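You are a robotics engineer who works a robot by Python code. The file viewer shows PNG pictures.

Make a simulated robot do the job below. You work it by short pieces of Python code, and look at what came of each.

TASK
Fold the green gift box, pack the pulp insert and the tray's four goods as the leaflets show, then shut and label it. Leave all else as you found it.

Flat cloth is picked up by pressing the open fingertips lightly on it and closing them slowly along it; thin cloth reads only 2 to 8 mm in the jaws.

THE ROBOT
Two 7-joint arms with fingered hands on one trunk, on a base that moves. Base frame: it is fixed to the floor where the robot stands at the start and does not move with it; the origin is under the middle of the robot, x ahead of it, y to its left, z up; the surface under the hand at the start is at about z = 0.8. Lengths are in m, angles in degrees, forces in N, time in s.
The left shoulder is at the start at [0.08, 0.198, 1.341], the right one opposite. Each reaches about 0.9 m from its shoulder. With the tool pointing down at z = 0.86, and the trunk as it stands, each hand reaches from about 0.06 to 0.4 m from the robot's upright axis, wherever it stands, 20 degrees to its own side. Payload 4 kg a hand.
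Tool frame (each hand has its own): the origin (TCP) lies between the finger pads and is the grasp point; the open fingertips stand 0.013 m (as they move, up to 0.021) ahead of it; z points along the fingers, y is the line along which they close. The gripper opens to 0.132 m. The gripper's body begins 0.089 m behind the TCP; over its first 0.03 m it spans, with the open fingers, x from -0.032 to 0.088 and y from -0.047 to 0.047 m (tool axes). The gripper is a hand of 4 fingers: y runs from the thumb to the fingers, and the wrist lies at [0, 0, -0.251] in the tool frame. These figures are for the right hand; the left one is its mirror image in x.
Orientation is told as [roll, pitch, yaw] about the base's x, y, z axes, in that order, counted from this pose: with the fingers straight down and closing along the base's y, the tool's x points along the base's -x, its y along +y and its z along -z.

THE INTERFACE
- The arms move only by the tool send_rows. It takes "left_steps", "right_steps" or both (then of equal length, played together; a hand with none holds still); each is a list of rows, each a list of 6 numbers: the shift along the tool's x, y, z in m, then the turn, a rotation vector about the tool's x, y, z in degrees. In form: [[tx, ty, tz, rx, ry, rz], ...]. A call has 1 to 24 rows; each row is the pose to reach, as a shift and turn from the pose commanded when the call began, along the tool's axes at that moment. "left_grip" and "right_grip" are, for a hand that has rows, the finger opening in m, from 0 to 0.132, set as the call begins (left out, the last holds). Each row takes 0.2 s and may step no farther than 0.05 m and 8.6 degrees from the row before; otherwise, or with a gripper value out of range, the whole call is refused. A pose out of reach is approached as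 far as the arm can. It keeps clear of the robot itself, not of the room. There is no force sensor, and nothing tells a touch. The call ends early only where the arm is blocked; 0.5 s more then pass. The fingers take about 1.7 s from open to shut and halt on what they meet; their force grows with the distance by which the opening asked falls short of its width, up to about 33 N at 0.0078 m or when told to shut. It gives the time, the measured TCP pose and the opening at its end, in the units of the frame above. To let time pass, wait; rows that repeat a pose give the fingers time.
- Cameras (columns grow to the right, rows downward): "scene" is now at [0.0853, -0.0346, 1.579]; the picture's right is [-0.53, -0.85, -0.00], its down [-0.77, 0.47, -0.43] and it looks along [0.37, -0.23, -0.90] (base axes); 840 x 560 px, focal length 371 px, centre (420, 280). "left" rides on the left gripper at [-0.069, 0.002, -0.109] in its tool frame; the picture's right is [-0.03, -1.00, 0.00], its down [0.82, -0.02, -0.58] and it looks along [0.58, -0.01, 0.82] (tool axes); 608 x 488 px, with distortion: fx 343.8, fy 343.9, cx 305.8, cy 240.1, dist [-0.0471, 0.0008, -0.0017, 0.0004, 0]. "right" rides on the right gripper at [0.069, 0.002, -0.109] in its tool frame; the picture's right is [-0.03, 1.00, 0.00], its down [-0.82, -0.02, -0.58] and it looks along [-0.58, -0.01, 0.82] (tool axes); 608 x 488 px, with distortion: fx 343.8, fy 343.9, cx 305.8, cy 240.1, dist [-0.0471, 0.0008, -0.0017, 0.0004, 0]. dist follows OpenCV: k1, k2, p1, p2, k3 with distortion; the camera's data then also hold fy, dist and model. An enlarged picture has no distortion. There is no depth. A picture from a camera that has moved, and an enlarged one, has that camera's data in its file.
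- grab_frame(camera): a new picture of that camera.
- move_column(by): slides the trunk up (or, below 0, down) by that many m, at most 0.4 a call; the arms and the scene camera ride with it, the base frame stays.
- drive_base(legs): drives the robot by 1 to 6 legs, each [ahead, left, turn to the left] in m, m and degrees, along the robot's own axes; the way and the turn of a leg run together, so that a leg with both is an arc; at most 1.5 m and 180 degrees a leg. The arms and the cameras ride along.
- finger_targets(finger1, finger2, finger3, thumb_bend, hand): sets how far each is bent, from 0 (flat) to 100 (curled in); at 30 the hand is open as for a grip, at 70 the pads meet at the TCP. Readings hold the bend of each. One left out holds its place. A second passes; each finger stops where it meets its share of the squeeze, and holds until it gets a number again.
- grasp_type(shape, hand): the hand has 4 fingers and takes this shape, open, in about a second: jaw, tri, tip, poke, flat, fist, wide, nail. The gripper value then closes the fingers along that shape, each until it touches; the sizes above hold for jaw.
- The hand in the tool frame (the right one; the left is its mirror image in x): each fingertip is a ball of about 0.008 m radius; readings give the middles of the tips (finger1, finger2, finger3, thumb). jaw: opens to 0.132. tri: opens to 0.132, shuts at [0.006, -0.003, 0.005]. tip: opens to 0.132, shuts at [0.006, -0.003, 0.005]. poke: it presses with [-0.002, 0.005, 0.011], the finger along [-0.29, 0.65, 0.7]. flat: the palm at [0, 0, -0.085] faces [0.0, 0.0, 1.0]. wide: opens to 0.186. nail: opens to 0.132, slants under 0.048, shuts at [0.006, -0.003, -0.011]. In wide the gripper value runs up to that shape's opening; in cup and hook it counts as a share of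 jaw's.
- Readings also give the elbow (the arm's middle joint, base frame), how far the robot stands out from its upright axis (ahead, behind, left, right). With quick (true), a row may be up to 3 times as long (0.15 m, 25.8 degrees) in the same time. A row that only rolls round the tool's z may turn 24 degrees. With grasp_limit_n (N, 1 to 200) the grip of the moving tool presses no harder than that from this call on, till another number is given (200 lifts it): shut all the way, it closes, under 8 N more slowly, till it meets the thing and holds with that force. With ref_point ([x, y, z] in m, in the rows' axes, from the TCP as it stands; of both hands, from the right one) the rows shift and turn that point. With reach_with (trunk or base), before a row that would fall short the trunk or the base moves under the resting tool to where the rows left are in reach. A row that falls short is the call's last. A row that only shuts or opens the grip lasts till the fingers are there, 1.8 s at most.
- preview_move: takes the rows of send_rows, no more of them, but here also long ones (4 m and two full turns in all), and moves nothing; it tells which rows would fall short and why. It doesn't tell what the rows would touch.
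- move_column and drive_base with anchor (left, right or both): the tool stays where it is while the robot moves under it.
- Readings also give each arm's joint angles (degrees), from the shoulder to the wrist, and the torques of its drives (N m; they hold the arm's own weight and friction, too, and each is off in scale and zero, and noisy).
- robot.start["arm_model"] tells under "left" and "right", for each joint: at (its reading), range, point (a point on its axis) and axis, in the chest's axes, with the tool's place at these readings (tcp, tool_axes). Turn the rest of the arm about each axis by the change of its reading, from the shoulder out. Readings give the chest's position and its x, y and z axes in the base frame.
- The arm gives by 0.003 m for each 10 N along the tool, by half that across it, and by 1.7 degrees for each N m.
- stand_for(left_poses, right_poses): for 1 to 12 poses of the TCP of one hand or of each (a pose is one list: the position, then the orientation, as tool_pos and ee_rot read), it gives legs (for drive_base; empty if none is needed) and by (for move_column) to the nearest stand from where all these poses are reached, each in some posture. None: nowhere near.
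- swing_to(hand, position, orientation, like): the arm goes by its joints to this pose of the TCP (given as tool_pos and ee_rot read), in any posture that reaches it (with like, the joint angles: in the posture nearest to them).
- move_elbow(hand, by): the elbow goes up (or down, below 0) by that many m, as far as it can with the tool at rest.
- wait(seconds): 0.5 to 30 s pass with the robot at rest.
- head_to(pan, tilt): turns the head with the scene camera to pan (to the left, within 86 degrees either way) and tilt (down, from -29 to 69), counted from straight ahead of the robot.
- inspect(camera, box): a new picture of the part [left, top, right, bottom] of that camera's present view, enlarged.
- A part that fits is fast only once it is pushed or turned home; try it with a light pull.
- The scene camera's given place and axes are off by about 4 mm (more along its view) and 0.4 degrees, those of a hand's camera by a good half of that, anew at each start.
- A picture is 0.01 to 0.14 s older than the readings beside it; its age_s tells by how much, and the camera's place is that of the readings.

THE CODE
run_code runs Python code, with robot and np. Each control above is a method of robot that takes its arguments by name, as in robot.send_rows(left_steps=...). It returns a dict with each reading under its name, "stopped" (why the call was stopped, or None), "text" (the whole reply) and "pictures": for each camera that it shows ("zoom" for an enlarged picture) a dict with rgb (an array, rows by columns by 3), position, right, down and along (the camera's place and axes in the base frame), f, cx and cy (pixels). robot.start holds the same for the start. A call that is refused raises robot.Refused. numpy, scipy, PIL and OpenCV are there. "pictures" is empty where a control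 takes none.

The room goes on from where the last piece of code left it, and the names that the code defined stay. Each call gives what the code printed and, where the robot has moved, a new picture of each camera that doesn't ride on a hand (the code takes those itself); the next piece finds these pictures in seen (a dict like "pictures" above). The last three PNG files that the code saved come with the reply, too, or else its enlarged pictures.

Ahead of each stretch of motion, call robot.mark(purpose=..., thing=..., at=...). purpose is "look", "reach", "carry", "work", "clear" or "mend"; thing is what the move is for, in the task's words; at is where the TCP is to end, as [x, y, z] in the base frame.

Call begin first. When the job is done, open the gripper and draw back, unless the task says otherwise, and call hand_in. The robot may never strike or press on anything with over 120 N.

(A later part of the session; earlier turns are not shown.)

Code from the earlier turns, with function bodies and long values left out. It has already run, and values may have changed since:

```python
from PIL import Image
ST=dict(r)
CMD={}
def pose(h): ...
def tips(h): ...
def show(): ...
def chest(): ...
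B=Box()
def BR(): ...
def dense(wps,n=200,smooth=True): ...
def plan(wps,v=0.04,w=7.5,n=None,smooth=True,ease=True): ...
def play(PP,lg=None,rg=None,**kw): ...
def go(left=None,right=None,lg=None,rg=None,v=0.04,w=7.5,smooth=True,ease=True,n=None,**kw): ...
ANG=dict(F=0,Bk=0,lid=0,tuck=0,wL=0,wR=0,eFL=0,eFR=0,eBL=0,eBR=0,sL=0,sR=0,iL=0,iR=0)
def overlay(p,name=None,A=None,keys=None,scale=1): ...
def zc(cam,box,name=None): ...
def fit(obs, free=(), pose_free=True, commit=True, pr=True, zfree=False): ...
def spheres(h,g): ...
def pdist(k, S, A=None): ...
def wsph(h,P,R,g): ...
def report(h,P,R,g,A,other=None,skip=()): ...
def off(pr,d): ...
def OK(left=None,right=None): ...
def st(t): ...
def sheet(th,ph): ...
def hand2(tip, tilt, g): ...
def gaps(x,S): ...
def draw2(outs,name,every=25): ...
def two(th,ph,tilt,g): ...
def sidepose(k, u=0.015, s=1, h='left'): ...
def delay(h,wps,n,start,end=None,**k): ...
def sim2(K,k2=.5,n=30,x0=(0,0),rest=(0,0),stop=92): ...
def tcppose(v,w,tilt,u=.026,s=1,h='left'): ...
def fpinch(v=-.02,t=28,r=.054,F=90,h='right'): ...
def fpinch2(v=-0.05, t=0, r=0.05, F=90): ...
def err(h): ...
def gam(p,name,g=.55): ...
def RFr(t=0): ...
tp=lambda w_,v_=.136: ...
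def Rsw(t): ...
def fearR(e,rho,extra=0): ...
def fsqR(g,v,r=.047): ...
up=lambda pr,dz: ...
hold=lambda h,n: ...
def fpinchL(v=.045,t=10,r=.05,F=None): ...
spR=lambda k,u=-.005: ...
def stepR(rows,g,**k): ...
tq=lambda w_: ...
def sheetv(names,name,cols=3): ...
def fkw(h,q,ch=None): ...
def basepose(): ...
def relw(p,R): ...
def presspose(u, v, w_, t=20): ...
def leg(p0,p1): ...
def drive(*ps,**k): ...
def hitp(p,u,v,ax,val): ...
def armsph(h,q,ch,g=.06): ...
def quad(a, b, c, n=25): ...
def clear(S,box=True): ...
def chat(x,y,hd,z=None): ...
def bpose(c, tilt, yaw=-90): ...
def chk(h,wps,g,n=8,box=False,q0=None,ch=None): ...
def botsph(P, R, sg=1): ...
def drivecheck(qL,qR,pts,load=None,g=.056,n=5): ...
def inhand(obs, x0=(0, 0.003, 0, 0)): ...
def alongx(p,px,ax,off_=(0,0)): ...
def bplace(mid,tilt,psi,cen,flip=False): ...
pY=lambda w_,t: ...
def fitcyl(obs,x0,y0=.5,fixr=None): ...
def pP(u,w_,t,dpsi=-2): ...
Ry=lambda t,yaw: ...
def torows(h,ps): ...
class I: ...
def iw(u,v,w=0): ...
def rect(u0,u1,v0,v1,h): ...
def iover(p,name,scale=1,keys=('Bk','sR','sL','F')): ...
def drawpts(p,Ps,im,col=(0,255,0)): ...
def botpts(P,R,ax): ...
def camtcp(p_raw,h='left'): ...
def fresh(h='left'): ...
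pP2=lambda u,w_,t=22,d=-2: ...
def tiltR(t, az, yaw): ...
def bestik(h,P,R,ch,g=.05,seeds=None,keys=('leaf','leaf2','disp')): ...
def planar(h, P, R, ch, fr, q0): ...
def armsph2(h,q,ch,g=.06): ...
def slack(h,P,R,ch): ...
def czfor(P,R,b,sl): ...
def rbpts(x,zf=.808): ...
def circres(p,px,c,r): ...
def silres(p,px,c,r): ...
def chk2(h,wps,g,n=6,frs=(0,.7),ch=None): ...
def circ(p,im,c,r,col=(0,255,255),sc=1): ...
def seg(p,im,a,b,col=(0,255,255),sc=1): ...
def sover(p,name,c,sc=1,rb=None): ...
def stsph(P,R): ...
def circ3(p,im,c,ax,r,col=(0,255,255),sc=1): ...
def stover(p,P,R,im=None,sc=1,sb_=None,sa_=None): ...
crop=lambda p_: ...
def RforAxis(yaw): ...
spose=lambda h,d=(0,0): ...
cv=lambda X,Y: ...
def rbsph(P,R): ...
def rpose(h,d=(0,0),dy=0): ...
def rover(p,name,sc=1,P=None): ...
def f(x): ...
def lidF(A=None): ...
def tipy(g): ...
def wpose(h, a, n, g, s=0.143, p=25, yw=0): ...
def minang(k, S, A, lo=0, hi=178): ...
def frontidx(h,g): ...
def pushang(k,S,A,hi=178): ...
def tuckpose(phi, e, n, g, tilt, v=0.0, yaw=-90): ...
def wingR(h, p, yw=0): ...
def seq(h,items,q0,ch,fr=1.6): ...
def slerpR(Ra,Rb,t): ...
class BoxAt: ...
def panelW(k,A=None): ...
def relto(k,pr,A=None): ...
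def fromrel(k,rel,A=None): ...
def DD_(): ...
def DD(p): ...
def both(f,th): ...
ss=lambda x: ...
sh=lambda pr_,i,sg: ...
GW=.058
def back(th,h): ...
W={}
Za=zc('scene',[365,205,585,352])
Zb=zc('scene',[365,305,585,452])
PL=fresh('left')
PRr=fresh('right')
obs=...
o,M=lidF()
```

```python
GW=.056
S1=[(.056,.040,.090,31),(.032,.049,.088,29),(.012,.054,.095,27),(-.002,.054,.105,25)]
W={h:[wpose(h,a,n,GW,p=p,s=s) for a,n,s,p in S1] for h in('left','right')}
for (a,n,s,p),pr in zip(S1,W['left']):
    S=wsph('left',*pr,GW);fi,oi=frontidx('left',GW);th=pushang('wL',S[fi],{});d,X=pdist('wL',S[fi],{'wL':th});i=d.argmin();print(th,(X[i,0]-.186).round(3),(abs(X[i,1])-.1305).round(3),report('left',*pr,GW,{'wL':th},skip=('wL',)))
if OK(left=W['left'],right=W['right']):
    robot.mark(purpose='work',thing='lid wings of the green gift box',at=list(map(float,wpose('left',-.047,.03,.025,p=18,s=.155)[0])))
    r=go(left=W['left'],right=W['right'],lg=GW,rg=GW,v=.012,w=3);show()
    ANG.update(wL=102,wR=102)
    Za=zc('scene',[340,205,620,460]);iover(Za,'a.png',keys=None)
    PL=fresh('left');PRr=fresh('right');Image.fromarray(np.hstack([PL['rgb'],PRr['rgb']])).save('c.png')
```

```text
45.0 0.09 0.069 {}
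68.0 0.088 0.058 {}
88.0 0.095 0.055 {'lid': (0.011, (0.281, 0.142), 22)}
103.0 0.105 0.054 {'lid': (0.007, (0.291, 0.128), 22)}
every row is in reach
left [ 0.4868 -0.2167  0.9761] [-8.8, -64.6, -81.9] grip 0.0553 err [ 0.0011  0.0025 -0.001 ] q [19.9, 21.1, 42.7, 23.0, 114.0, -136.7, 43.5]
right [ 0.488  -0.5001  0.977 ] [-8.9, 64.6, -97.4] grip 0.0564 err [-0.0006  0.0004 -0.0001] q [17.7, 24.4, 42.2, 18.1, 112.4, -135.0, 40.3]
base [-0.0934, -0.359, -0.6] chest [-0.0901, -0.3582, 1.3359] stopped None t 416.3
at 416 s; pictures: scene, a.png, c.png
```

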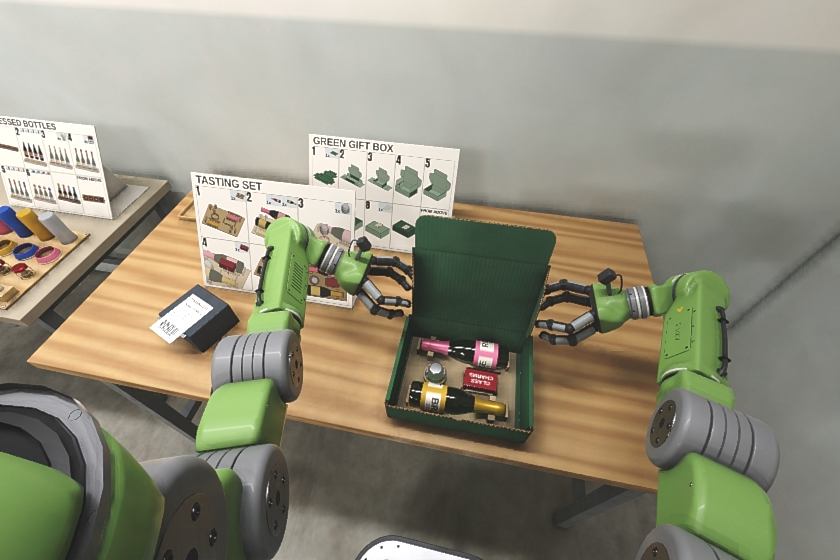

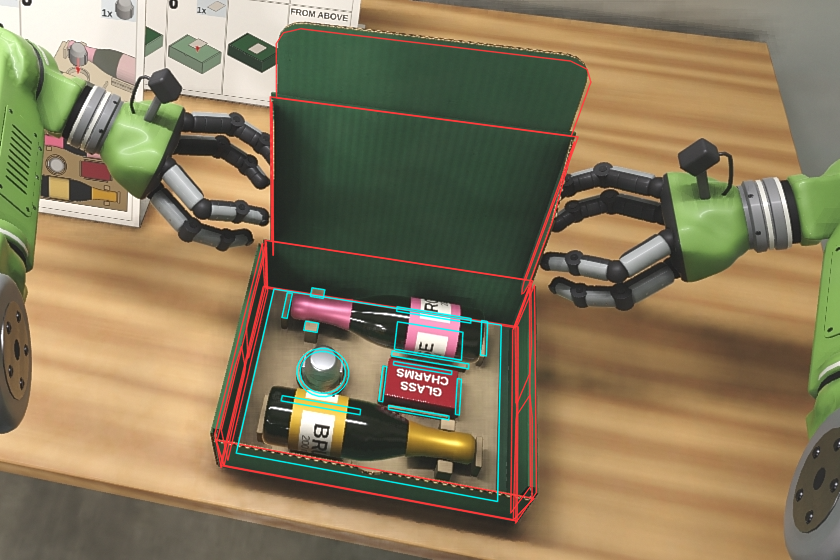

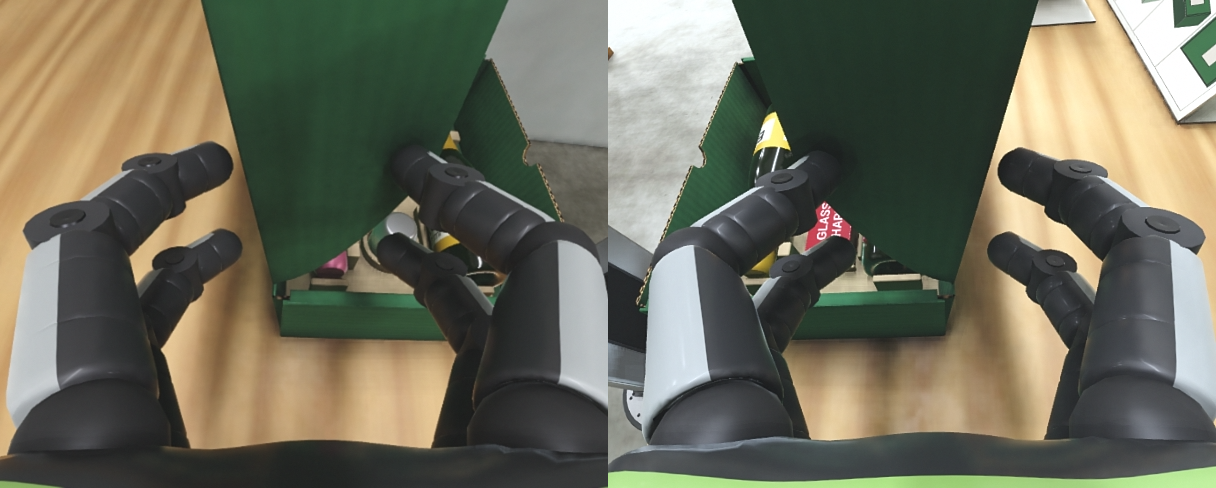

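```python
A_=[(-.012,.0535,.113,23),(-.026,.052,.124,21)]
r=play({h:[wpose(h,a,n,GW,p=p,s=s) for a,n,s,p in A_] for h in('left','right')},GW,GW)
def wc(h,a,nc,s,p): return wpose(h,a,nc+tipy(.025),.025,p=p,s=s)
B_=[(-.033,.0135,.133,20),(-.040,.0115,.142,19),(-.045,.010,.149,18),(-.047,.0095,.152,18)]
r=play({h:[wc(h,*x) for x in B_] for h in('left','right')},.025,.025);show()
print(ST['left_fingertips'],ST['right_fingertips'])
ANG.update(wL=157,wR=157)
Za=zc('scene',[340,205,620,460]);iover(Za,'a.png',keys=None)
PL=fresh('left');PRr=fresh('right');Image.fromarray(np.hstack([PL['rgb'],PRr['rgb']])).save('c.png')
```

```text
left [ 0.4981 -0.2623  1.0205] [-12.9, -71.0, -77.5] grip 0.0207 err [ 0.0003  0.0036 -0.0016] q [15.8, 19.5, 46.6, 23.0, 119.4, -132.6, 46.8]
right [ 0.4999 -0.4527  1.0206] [-12.1, 71.7, -101.0] grip 0.0303 err [ 0.0002  0.0008 -0.0015] q [13.9, 22.4, 46.5, 17.6, 118.7, -131.7, 43.4]
base [-0.0934, -0.359, -0.6] chest [-0.0872, -0.3572, 1.3359] stopped None t 418.7
[[-0.0178, 0.0094, -0.0005], [0.0173, 0.0095, 0.001], [0.0185, -0.0071, 0.0011], [-0.0183, -0.0092, 0.0013]] [[0.0173, 0.0206, 0.0033], [-0.0184, 0.0163, 0.0034], [-0.018, -0.0162, 0.0027], [0.0184, -0.0218, 0.0043]]
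at 419 s; pictures: scene, a.png, c.png
```

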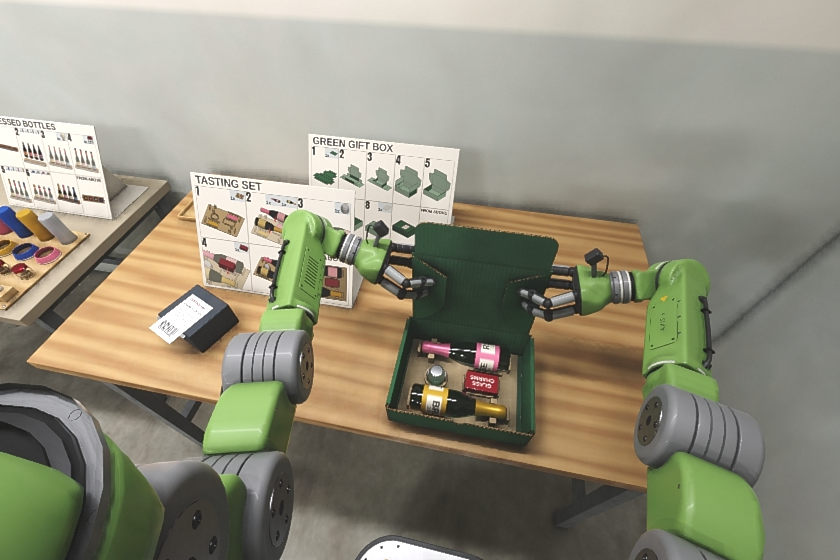

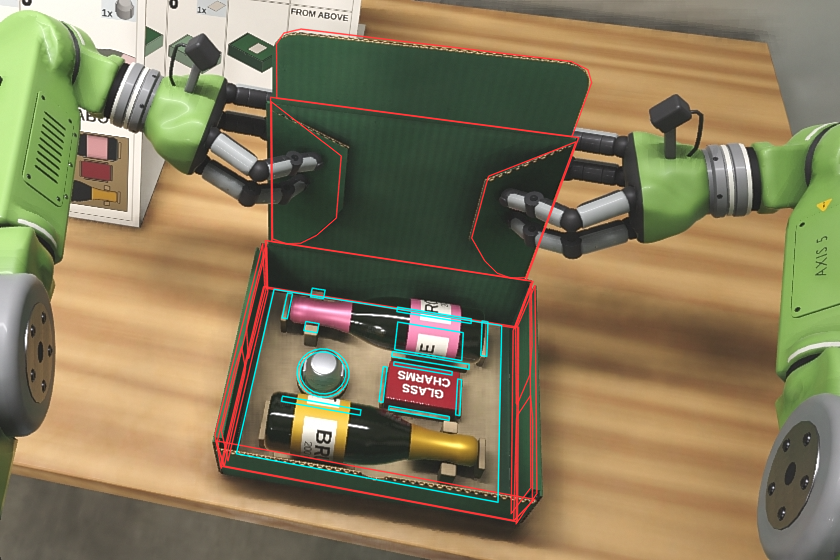

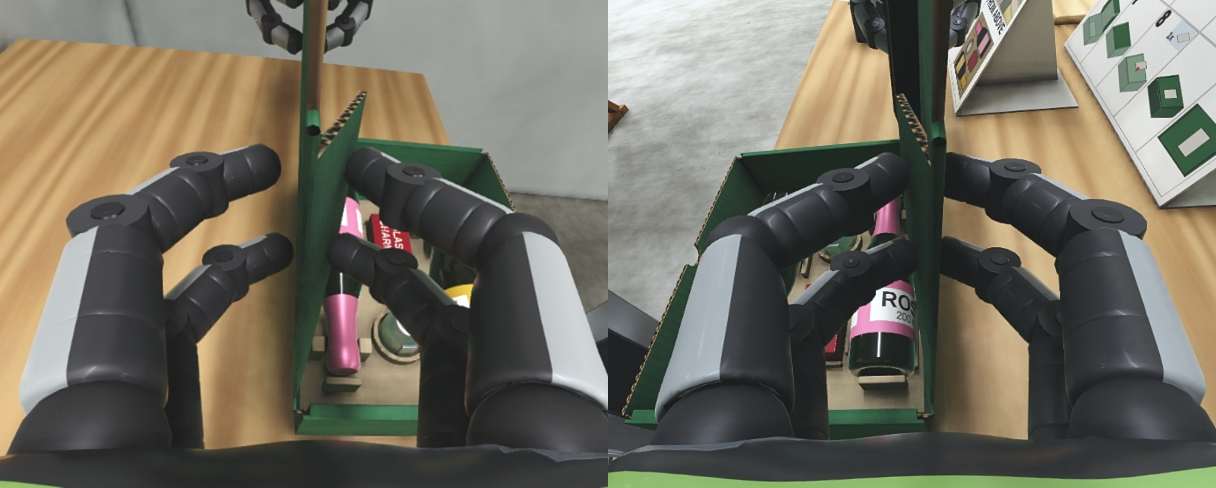

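```python
g_=robot.grab_frame(camera='right');print({k:v for k,v in g_.items() if k not in('pictures','text')});print(g_['text'][:600])
PL=fresh('left');PRr=fresh('right');Image.fromarray(np.hstack([PL['rgb'],PRr['rgb']])).save('c.png')
Za=zc('scene',[365,205,585,352]);gam(Za,'a.png',.7)
```

```text
{'stopped': None, 'taken': ''}
taken
at 419 s; pictures: c.png, a.png
```

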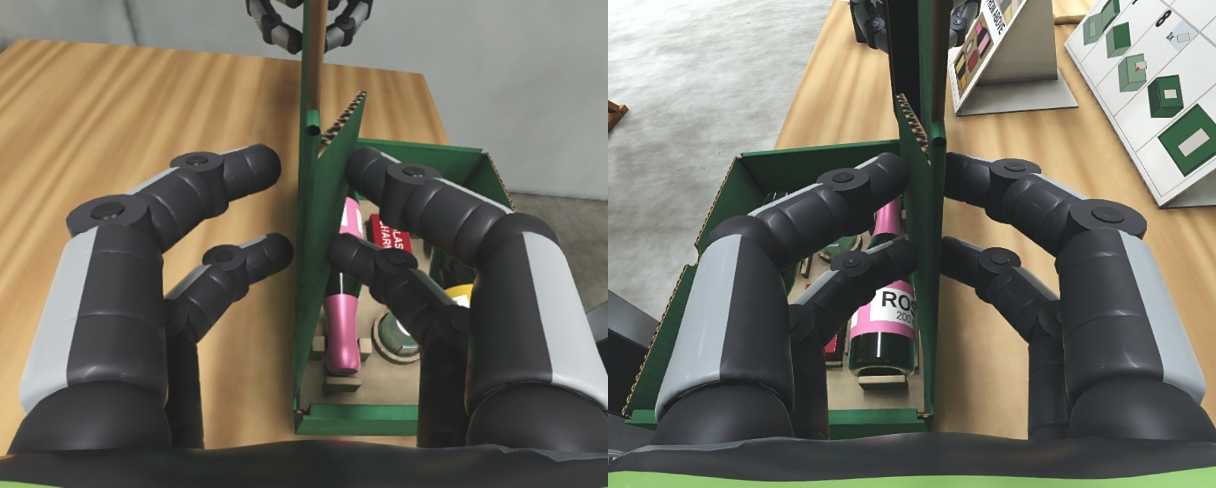

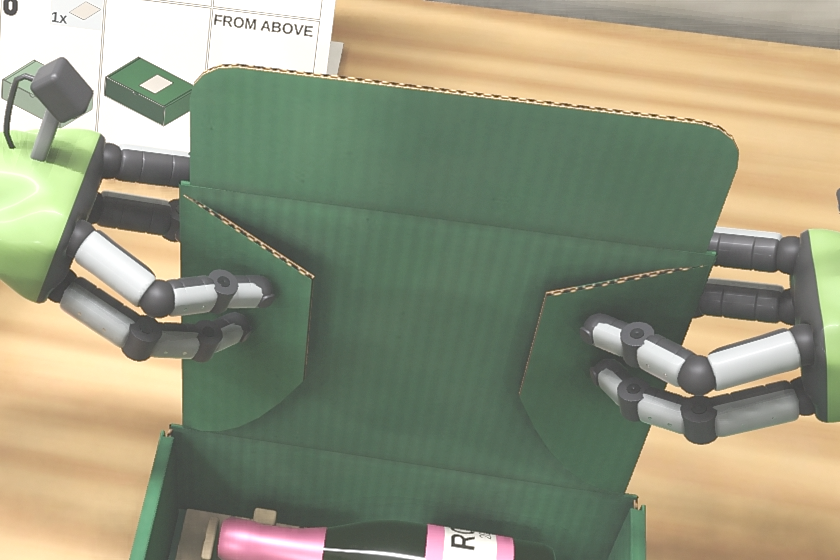

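```python
obs=[(Za,'lid',((.186,-.1),(.186,.1)),(300,447)),(Za,'lid',((.186,-.1),(.186,.1)),(560,485)),
(Za,'wR',(.353,-.2035),(547,296)),(Za,'wR',(.27,-.2035),(520,391)),(Za,'lid',(.386,-.125),(707,252)),
(Za,'wL',(.353,.2035),(313,279)),(Za,'wL',(.27,.2035),(305,380)),(Za,'lid',(.386,.125),(191,186)),(Za,'tuck',((.463,-.1),(.463,.1)),(300,75)),(Za,'tuck',((.463,-.1),(.463,.1)),(650,121))]
ANG.update(wL=166,wR=172);fit(obs,free=('lid','wL','wR','tuck'),pose_free=False,commit=False);fit(obs,free=('lid','wL','wR','tuck'),commit=False)
ANG.update(lid=3.2,tuck=0)
GT=.10;VT=-.055
TK=[(.052,-.026),(.048,0),(.040,.028),(.026,.048),(.008,.056),(-.003,.056)]
SRh=wsph('right',*pose('right'),.01)
def fidx(h,g,R): S=spheres(h,g);f=-1 if R[:,1]@BR()[:,0]>0 else 1;return np.array([i for i in range(44) if S[i,1]*f>0]),np.array([i for i in range(len(S)) if not(i<44 and S[i,1]*f>0)])
q=np.array(ST['left_joint angles'],float);q[4:]=[60,-140,70];ch=chest()
for e,n in TK:
    pr=tuckpose(ANG['lid'],e,n,GT,15,VT);S=wsph('left',*pr,GT);fi,oi=fidx('left',GT,pr[1]);th=pushang('tuck',S[fi],{});d,X=pdist('tuck',S[fi],{'tuck':th});i=d.argmin()
    q,er=planar('left',*pr,ch,1.8,q)
    print(e,n,'th',th,'d',(X[i,0]-.386).round(3),pr[0].round(3),q.round(0),'%.4f'%er,report('left',*pr,GT,{'tuck':th,'wL':90},other=SRh,skip=('tuck',)))
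```

```text
c [ 0.3912 -0.3608  0.8025] psi 0.6 {'lid': 4.2, 'wL': 164.1, 'wR': 171.5, 'tuck': -2.5} res mm [-6.3 -5.4 -1.2 -1.  -1.4  1.3 -3.3  1.3 -4.3 -2.  -4.3 -2.8 -4.2  0.2  0.8 -0.8]
c [ 0.3846 -0.3643  0.8025] psi 0.7 {'lid': 2.2, 'wL': 164.5, 'wR': 173.8, 'tuck': -0.4} res mm [-0.7 -0.1  1.8 -2.5  1.5  2.1  0.1  1.3 -1.  -1.5 -1.4  0.1 -1.2  0.8  1.  -1. ]
0.052 -0.026 th 0 d 0.083 [ 0.586 -0.414  1.156] [ -25.   54.   41.   23.   41. -132.   72.] 0.0000 {'hand': 0.083}
0.048 0 th 17.0 d 0.071 [ 0.56  -0.414  1.153] [ -26.   45.   49.   27.   45. -138.   77.] 0.0000 {'hand': 0.081}
0.04 0.028 th 48.0 d 0.048 [ 0.532 -0.414  1.146] [ -28.   37.   56.   31.   49. -144.   83.] 0.0000 {'hand': 0.069}
0.026 0.048 th 73.0 d 0.054 [ 0.511 -0.415  1.132] [ -29.   30.   61.   34.   51. -146.   85.] 0.0000 {'hand': 0.059}
0.008 0.056 th 93.0 d 0.057 [ 0.503 -0.415  1.114] [ -29.   25.   64.   35.   49. -144.   84.] 0.0000 {'hand': 0.046}
-0.003 0.056 th 104.0 d 0.056 [ 0.503 -0.415  1.103] [ -29.   24.   64.   35.   47. -142.   82.] 0.0000 {'hand': 0.038}
at 419 s; pictures: none, as the robot has not moved
```

```python
Zb=zc('scene',[365,310,585,457]);gam(Zb,'b.png',.7)
```

```text
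at 419 s; pictures: b.png
```

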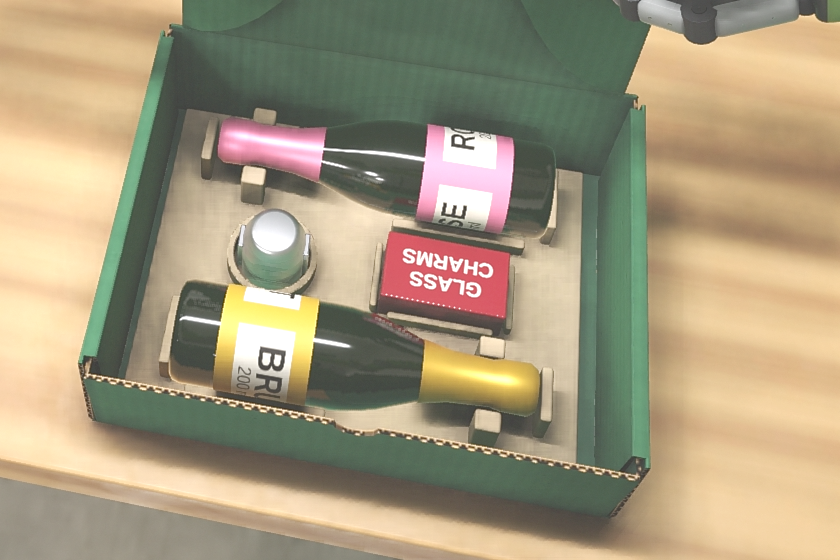

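```python
obs2=obs+[(Zb,'F',(-.185,.137),(85,375)),(Zb,'F',(-.185,-.137),(641,476)),(Zb,'F',(-.102,-.137,-.0025),(611,516)),(Zb,'F',(-.102,.137,-.0025),(94,422))]
fit(obs2,free=('lid','Bk','F','wL','wR','tuck'))
o,M=lidF();print(((tips('left')-o)@M).round(4));print(((tips('right')-o)@M).round(4))
ANG['tuck']=0
T0=tuckpose(ANG['lid'],.052,-.028,GT,15,VT)
cur=CMD['left'];Rc=cur[1]
w1=wpose('left',-.025,.052,.056,p=20,s=.152);w2=wpose('left',.02,.052,.056,p=24,s=.16);w3=wpose('left',.06,.03,.056,p=40,s=.215)
w4=(tuckpose(ANG['lid'],.10,-.022,GT,12,.135)[0],slerpR(w3[1],T0[1],.6));w5=tuckpose(ANG['lid'],.085,-.032,GT,15,.03)
lw=[w1,w2,w3,w4,w5,T0]
P,Rs=dense([cur]+lw,21)
for i in range(len(P)): print(P[i].round(3),report('left',P[i],Rs[i].as_matrix(),.056 if i<7 else .1,{'wL':85}))
chk('left',lw,.1,n=10);print(OK(left=lw))
```

```text
c [ 0.3861 -0.364   0.8025] psi 0.7 {'lid': 1.2, 'Bk': 86.5, 'F': 84.6, 'wL': 164.6, 'wR': 173.8, 'tuck': -0.5} res mm [-0.8 -0.1  1.7 -2.5  1.3  2.1 -0.1  1.4 -1.2 -1.5 -1.6 -0.1 -1.3  0.7  0.9 -0.9  1.1  0.1  0.   0.1 -3.5  0.5  3.6  0.4]
[[ 0.1519  0.0916 -0.0109]
 [ 0.1182  0.1012 -0.01  ]
 [ 0.1175  0.1017  0.0066]
 [ 0.1524  0.0899  0.0077]]
[[ 0.1493 -0.083  -0.0215]
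 [ 0.1154 -0.0938 -0.0163]
 [ 0.1169 -0.0943  0.0162]
 [ 0.1512 -0.0816  0.0208]]
[ 0.498 -0.266  1.022] {'wL': (-0.012, (0.317, 0.177), 16)}
[ 0.48  -0.245  1.023] {'lid': (0.009, (0.304, 0.119), 0), 'wL': (-0.011, (0.349, 0.193), 37)}
[ 0.48  -0.216  1.027] {'lid': (0.01, (0.342, 0.136), 22), 'wL': (-0.009, (0.342, 0.184), 33)}
[ 0.481 -0.193  1.035] {}
[ 0.486 -0.175  1.051] {}
[ 0.495 -0.162  1.071] {}
[ 0.504 -0.157  1.09 ] {}
[ 0.514 -0.159  1.108] {}
[ 0.527 -0.165  1.13 ] {}
[ 0.541 -0.175  1.152] {}
[ 0.555 -0.187  1.172] {}
[ 0.567 -0.201  1.188] {}
[ 0.576 -0.216  1.199] {}
[ 0.581 -0.231  1.201] {}
[ 0.584 -0.249  1.2  ] {}
[ 0.587 -0.27   1.198] {}
[ 0.589 -0.295  1.195] {}
[ 0.59  -0.321  1.19 ] {}
[ 0.589 -0.349  1.184] {}
[ 0.588 -0.382  1.172] {}
[ 0.585 -0.417  1.156] {'tuck': (0.006, (0.469, -0.037), 15)}
0.0000 [ 0.498 -0.266  1.022] [  15.   18.   47.   24.  119. -132.   47.] {'leaf': 0.129, 'leaf2': 0.252, 'disp': 0.258}
0.0000 [ 0.48  -0.216  1.027] [  21.   15.   54.   24.  122. -141.   52.] {'leaf': 0.142, 'leaf2': 0.27, 'disp': 0.244}
0.0000 [ 0.486 -0.175  1.051] [  23.   19.   59.   20.  121. -149.   58.] {'leaf': 0.131, 'leaf2': 0.275, 'disp': 0.275}
0.0000 [ 0.504 -0.157  1.09 ] [  22.   27.   61.   15.  117. -155.   65.] {'leaf': 0.131, 'leaf2': 0.275, 'disp': 0.327}
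0.0000 [ 0.527 -0.165  1.13 ] [  18.   32.   63.   18.  111. -155.   69.] {'leaf': 0.14, 'leaf2': 0.271, 'disp': 0.382}
0.0000 [ 0.555 -0.187  1.172] [  12.   40.   60.   19.  102. -155.   73.] {'leaf': 0.159, 'leaf2': 0.265, 'disp': 0.423}
0.0000 [ 0.576 -0.216  1.199] [   5.   46.   55.   23.   92. -154.   75.] {'leaf': 0.188, 'leaf2': 0.258, 'disp': 0.447}
0.0000 [ 0.584 -0.249  1.2  ] [  -2.   47.   53.   28.   81. -154.   77.] {'leaf': 0.214, 'leaf2': 0.254, 'disp': 0.462}
0.0000 [ 0.589 -0.295  1.195] [ -11.   48.   47.   34.   68. -153.   79.] {'leaf': 0.25, 'leaf2': 0.25, 'disp': 0.48}
0.0000 [ 0.589 -0.349  1.184] [ -19.   52.   38.   37.   55. -149.   79.] {'leaf': 0.294, 'leaf2': 0.252, 'disp': 0.499}
0.0000 [ 0.585 -0.417  1.156] [ -25.   57.   29.   37.   47. -140.   78.] {'leaf': 0.347, 'leaf2': 0.266, 'disp': 0.516}
every row is in reach
True
at 419 s; pictures: scene
```

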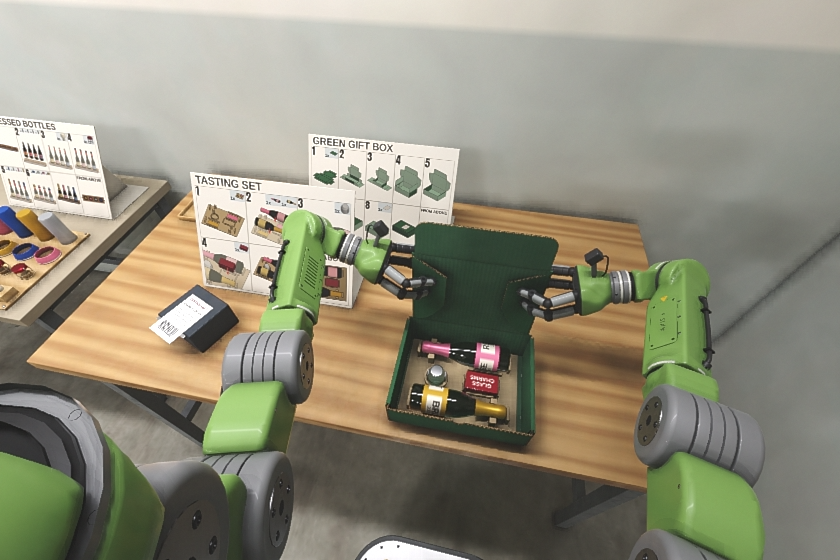

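```python
robot.mark(purpose='reach',thing='tuck flap of the green gift box',at=list(map(float,T0[0])))
pl=plan([CMD['left'],w1,w2,(wpose('left',.04,.046,.056,p=29,s=.175))],v=.02,w=5)
r=play(dict(left=pl,right=hold('right',len(pl))),.056,.025);show()
print(ST['right_fingertips'])
Za=zc('scene',[365,205,585,352]);gam(Za,'a.png',.7)
PL=fresh('left');PRr=fresh('right');Image.fromarray(np.hstack([PL['rgb'],PRr['rgb']])).save('c.png')
```

```text
left [ 0.4879 -0.1788  1.0465] [-4.2, -60.8, -85.7] grip 0.0566 err [ 0.0015  0.0004 -0.0008] q [23.2, 19.9, 56.5, 20.1, 121.6, -148.4, 57.2]
right [ 0.4993 -0.4532  1.0209] [-12.2, 71.8, -101.2] grip 0.0199 err [-0.0004  0.0003 -0.0012] q [13.9, 22.7, 46.5, 17.5, 118.9, -131.7, 43.6]
base [-0.0934, -0.359, -0.6] chest [-0.09, -0.3578, 1.3341] stopped None t 421.3
[[0.0171, 0.0195, 0.0052], [-0.0183, 0.0171, 0.0044], [-0.0179, -0.0149, 0.0049], [0.0181, -0.0176, 0.005]]
at 421 s; pictures: scene, a.png, c.png
```

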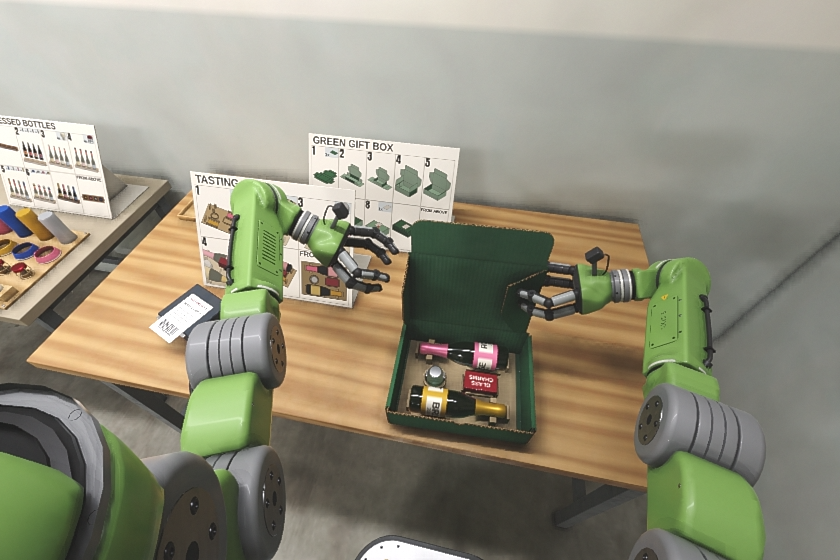

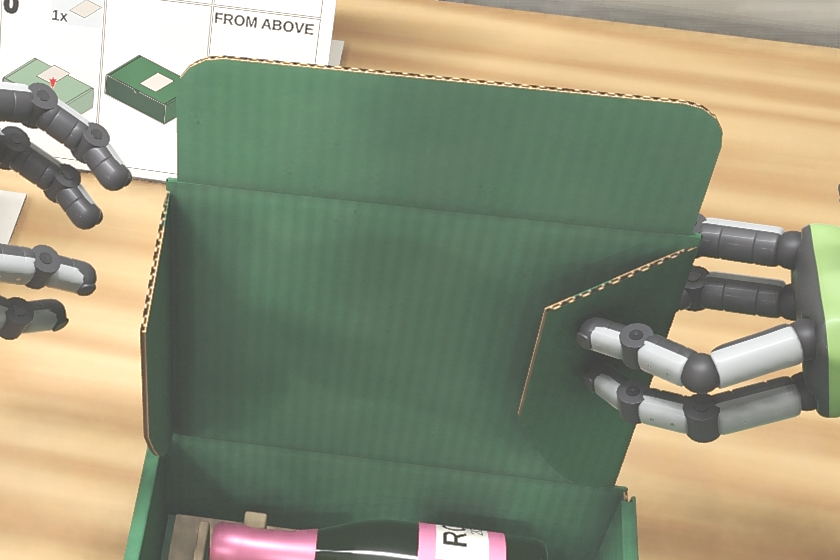

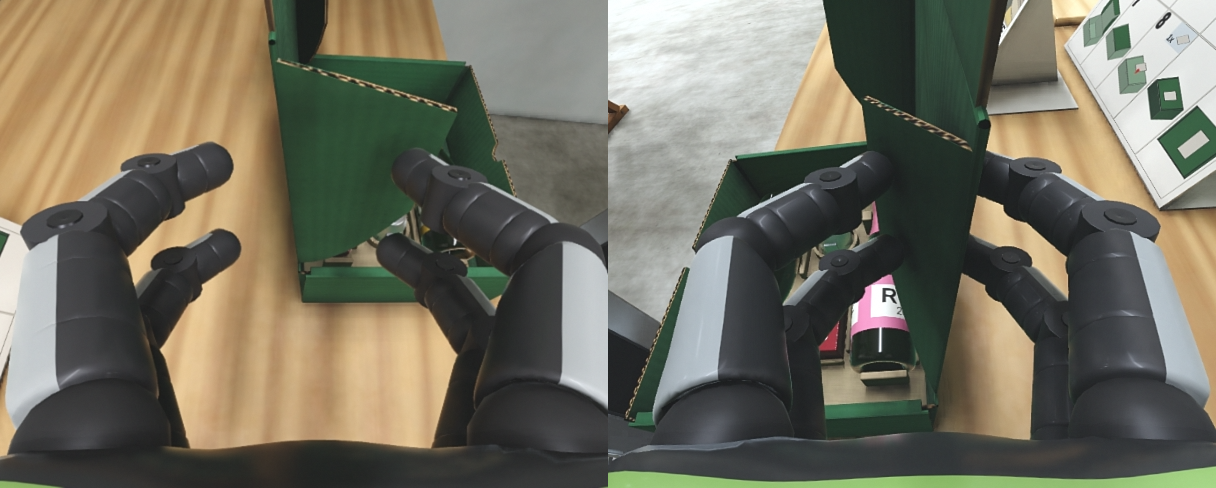

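```python
Zb=zc('scene',[365,310,585,457]);gam(Zb,'b.png',.7)
```

```text
at 421 s; pictures: b.png
```

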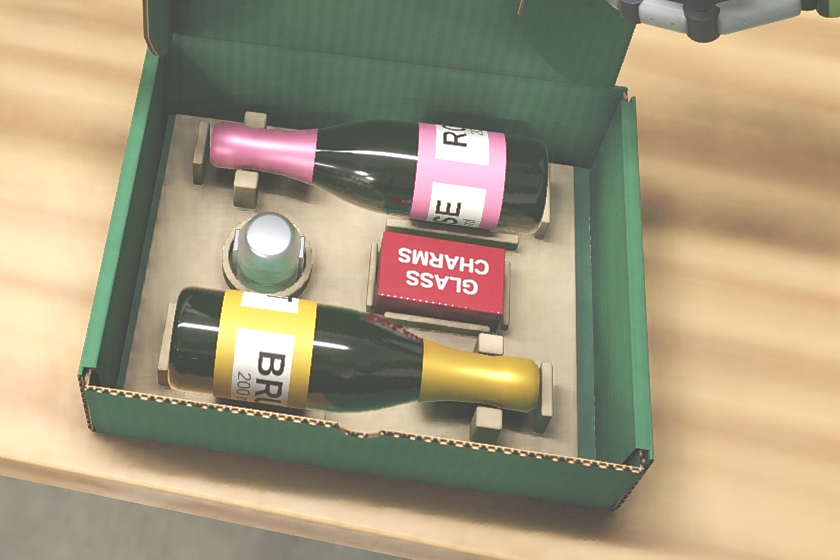

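```python
obs=[(Za,'lid',((.186,-.1),(.186,.1)),(300,450)),(Za,'lid',((.186,-.1),(.186,.1)),(560,479)),
(Za,'wR',(.353,-.2035),(547,311)),(Za,'wR',(.27,-.2035),(520,414)),(Za,'lid',(.386,-.125),(692,234)),
(Za,'wL',(.353,.2035),(147,331)),(Za,'wL',(.379,.1305),(171,194)),(Za,'lid',(.386,.125),(177,183)),(Za,'tuck',((.463,-.1),(.463,.1)),(300,66)),(Za,'tuck',((.463,-.1),(.463,.1)),(650,102)),
(Zb,'F',(-.185,.137),(84,386)),(Zb,'F',(-.185,-.137),(645,469)),(Zb,'F',(-.102,-.137,-.0025),(614,510)),(Zb,'F',(-.102,.137,-.0025),(94,432))]
ANG.update(wL=88,wR=152);fit(obs,free=('lid','Bk','F','wL','wR','tuck'))
o,M=lidF();print(((tips('right')-o)@M).round(4))
iover(PL,'a.png',keys=None);iover(PRr,'b.png',keys=None)
```

```text
c [ 0.384  -0.3612  0.8025] psi 2.7 {'lid': -0.3, 'Bk': 86.2, 'F': 84.5, 'wL': 91.5, 'wR': 157.8, 'tuck': -0.3} res mm [-0.9  0.7  0.9 -1.6  0.4  0.8  0.4  1.2 -0.1  1.  -1.7 -1.7 -0.5 -0.3  0.6 -0.6  1.4  0.3 -0.3  0.  -3.7  0.1  3.2  0.8]
[[ 0.1513 -0.0875 -0.0145]
 [ 0.1178 -0.0989 -0.0119]
 [ 0.1179 -0.0971  0.0201]
 [ 0.1521 -0.0861  0.0226]]
at 421 s; pictures: a.png, b.png
```

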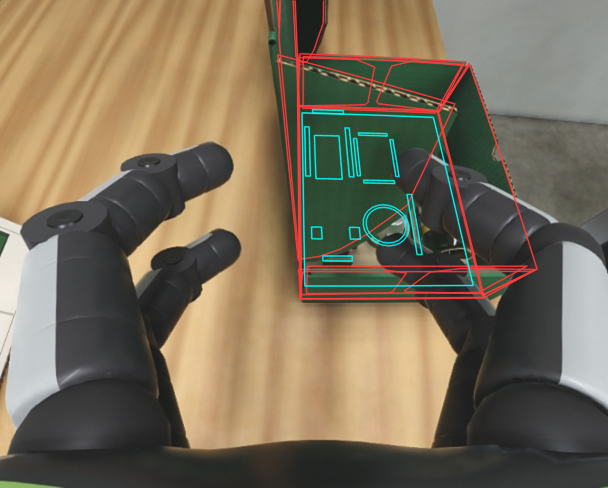

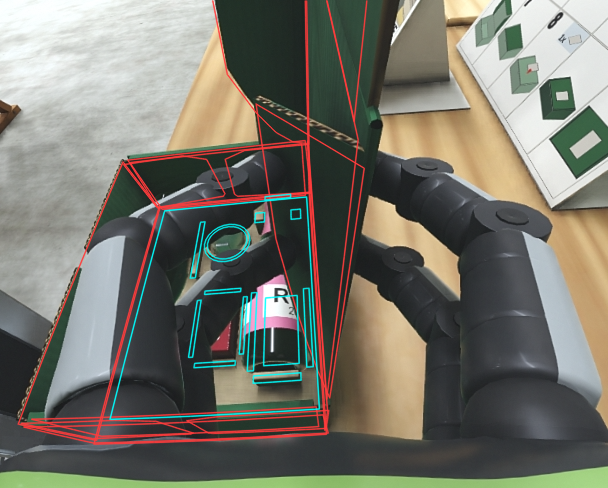

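```python
T0=tuckpose(ANG['lid'],.052,-.030,GT,15,VT)
w3=wpose('left',.062,.025,.056,p=42,s=.22)
w4=(tuckpose(ANG['lid'],.10,-.024,GT,12,.135)[0],slerpR(w3[1],T0[1],.6));w5=tuckpose(ANG['lid'],.085,-.034,GT,15,.03)
lw=[w3,w4,w5,T0]
P,Rs=dense([CMD['left']]+lw,13)
print([report('left',P[i],Rs[i].as_matrix(),.1,{}) for i in range(len(P))])
Rh=(CMD['right'][0]-M[:,2]*.003,CMD['right'][1])
if OK(left=lw,right=[Rh]):
    pl=plan([CMD['left']]+lw,v=.035,w=7)
    r=play(dict(left=pl,right=[Rh]*len(pl)),GT,0.0,grasp_limit_n=14);show();print(ST['right_fingertips'])
    ANG['wR']=177
    Za=zc('scene',[340,170,640,460]);iover(Za,'a.png',keys=None)
    PL=fresh('left');PRr=fresh('right');iover(PL,'b.png',keys=('tuck','lid'));iover(PRr,'c.png',keys=('tuck','lid','wR'))
```

```text
[{}, {}, {}, {}, {}, {}, {}, {}, {}, {}, {}, {}, {'tuck': (0.007, (0.469, -0.037), 15)}]
every row is in reach
left [ 0.5971 -0.4076  1.1519] [15.1, 0.3, -87.4] grip 0.0954 err [ 0.0015 -0.0012 -0.0025] q [-24.0, 56.7, 35.9, 25.7, 41.0, -132.2, 73.2]
right [ 0.5017 -0.4525  1.0192] [-12.2, 71.8, -101.1] grip 0.015 err [-0.001   0.0009 -0.0026] q [13.6, 23.4, 45.2, 18.3, 118.8, -131.5, 43.7]
base [-0.0934, -0.359, -0.6] chest [-0.0891, -0.3592, 1.3331] stopped None t 424.5
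[[0.0183, 0.0104, 0.0015], [-0.0179, 0.0098, 0.0021], [-0.0185, -0.0079, 0.0024], [0.0176, -0.0097, 0.0026]]
at 424 s; pictures: scene, a.png, b.png, c.png
```

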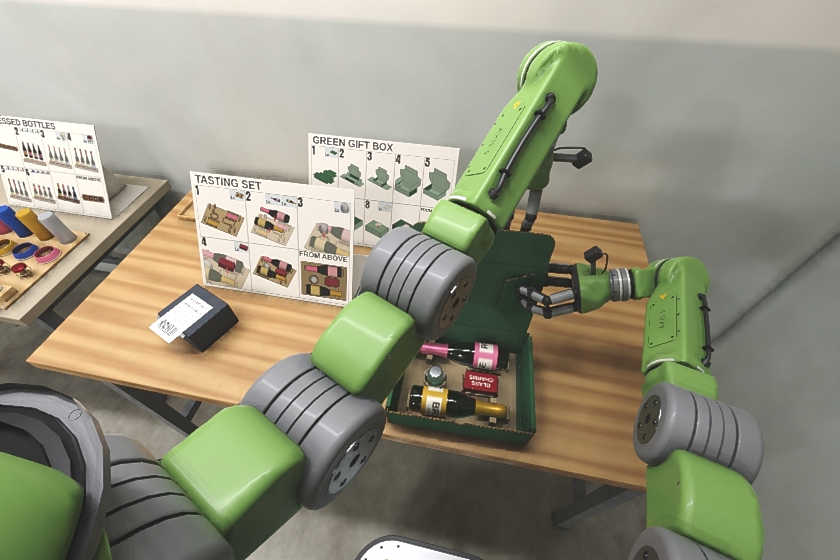

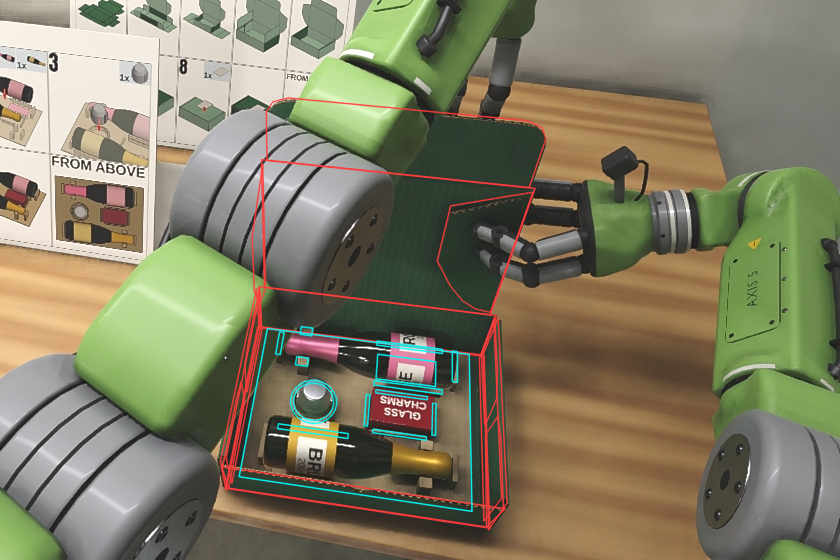

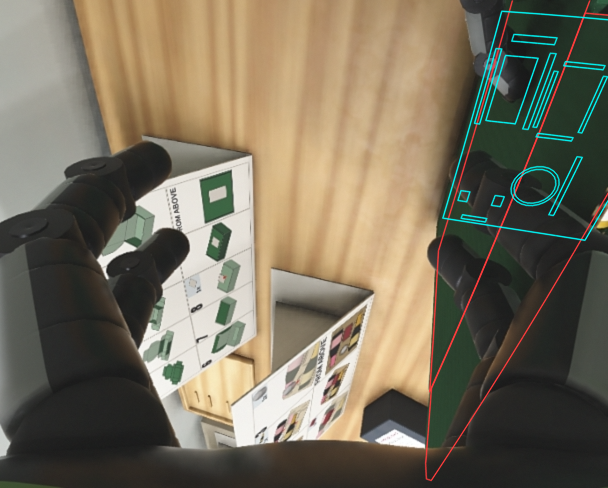

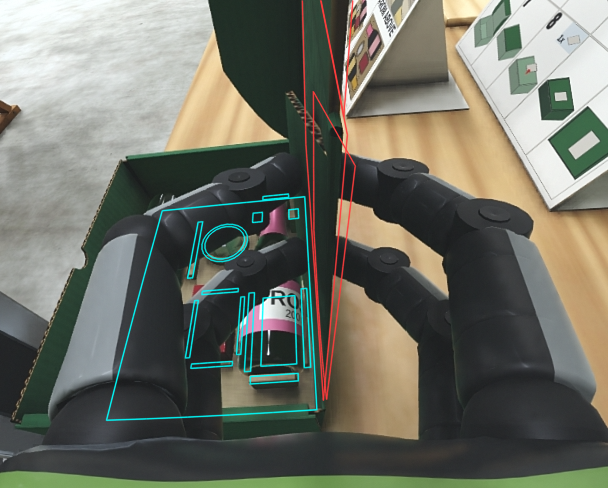

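```python
robot.mark(purpose='work',thing='tuck flap of the green gift box',at=list(map(float,tuckpose(ANG['lid'],-.003,.056,GT,15,VT)[0])))
lw=[tuckpose(ANG['lid'],e,n,GT,15,VT) for e,n in[(.052,0),(.044,.029),(.028,.050)]]
pl=plan([CMD['left']]+lw,v=.012,w=3)
r=play(dict(left=pl,right=hold('right',len(pl))),GT,0.0);show();print(ST['left_fingertips'])
ANG['tuck']=73;ANG['wR']=170
Za=zc('scene',[340,170,640,460]);iover(Za,'a.png',keys=None)
PL=fresh('left');PRr=fresh('right');iover(PL,'b.png',keys=('tuck','lid'));iover(PRr,'c.png',keys=('tuck','lid','wR'))
```

```text
left [ 0.5157 -0.4091  1.1365] [15.2, 0.2, -87.4] grip 0.0991 err [0.0016 0.0011 0.0003] q [-27.9, 30.8, 62.5, 32.0, 50.1, -146.3, 85.9]
right [ 0.4995 -0.4526  1.0203] [-11.9, 72.1, -100.4] grip 0.0155 err [-0.0032  0.0008 -0.0015] q [13.7, 23.5, 45.7, 17.3, 118.9, -131.7, 43.3]
base [-0.0934, -0.359, -0.6] chest [-0.0911, -0.36, 1.3325] stopped None t 426.8
[[-0.0176, 0.0588, 0.0045], [0.0184, 0.0575, 0.0065], [0.0183, -0.0593, 0.0053], [-0.019, -0.0587, 0.0051]]
at 427 s; pictures: scene, a.png, b.png, c.png
```

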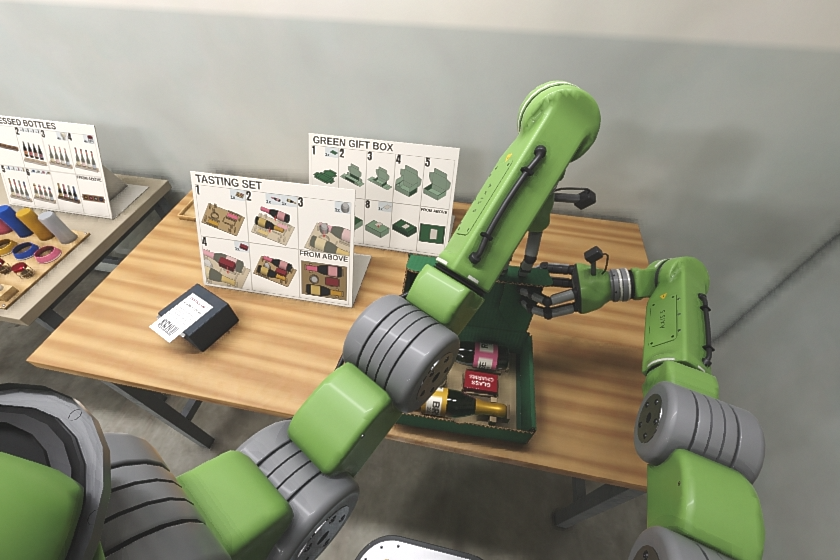

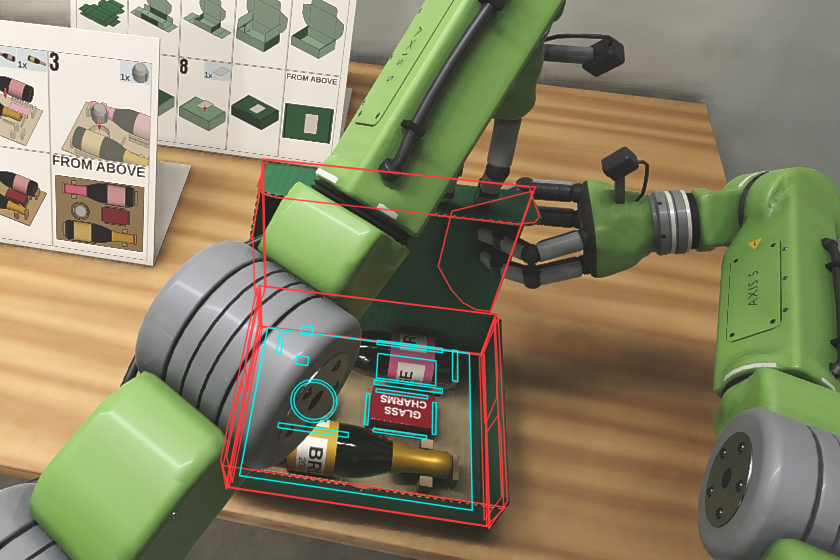

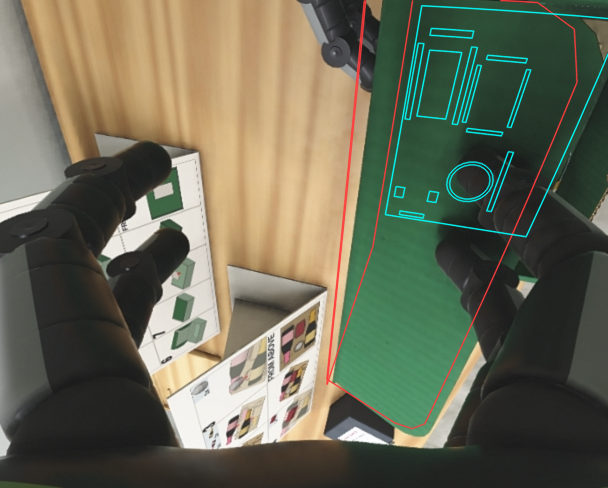

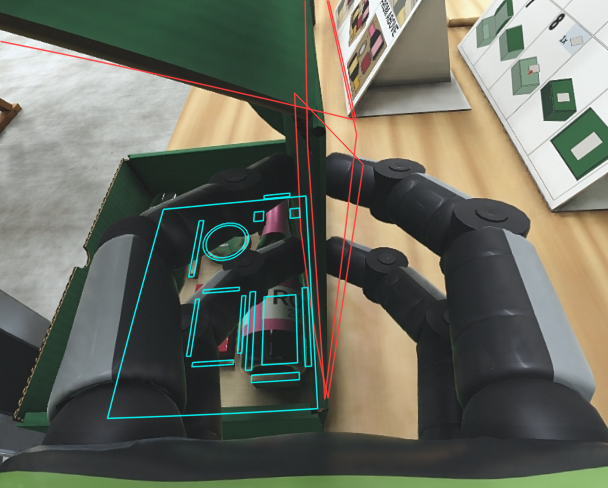

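```python
ANG['lid']=1.8
lw=[tuckpose(ANG['lid'],e,n,GT,15,VT) for e,n in[(.012,.056),(-.001,.057)]]
pl=plan([CMD['left']]+lw,v=.010,w=3)
r=play(dict(left=pl,right=hold('right',len(pl))),GT,0.0);show()
ANG['tuck']=102
Za=zc('scene',[340,170,640,460]);iover(Za,'a.png',keys=None)
PL=fresh('left');PRr=fresh('right');overlay(PL,'b.png',keys=('tuck','lid'),scale=1.5);overlay(PRr,'c.png',keys=('tuck','lid','wR'),scale=1.5)
```

```text
left [ 0.4985 -0.4106  1.1076] [14.9, 0.2, -87.4] grip 0.1006 err [0.0009 0.0004 0.0016] q [-28.9, 23.2, 65.2, 35.7, 48.8, -144.7, 85.8]
right [ 0.5014 -0.4525  1.0215] [-11.8, 71.9, -100.5] grip 0.0158 err [-0.0013  0.0009 -0.0003] q [13.6, 23.6, 45.6, 17.4, 118.7, -131.4, 43.2]
base [-0.0934, -0.359, -0.6] chest [-0.0897, -0.3578, 1.3321] stopped None t 428.6
at 429 s; pictures: scene, a.png, b.png, c.png
```

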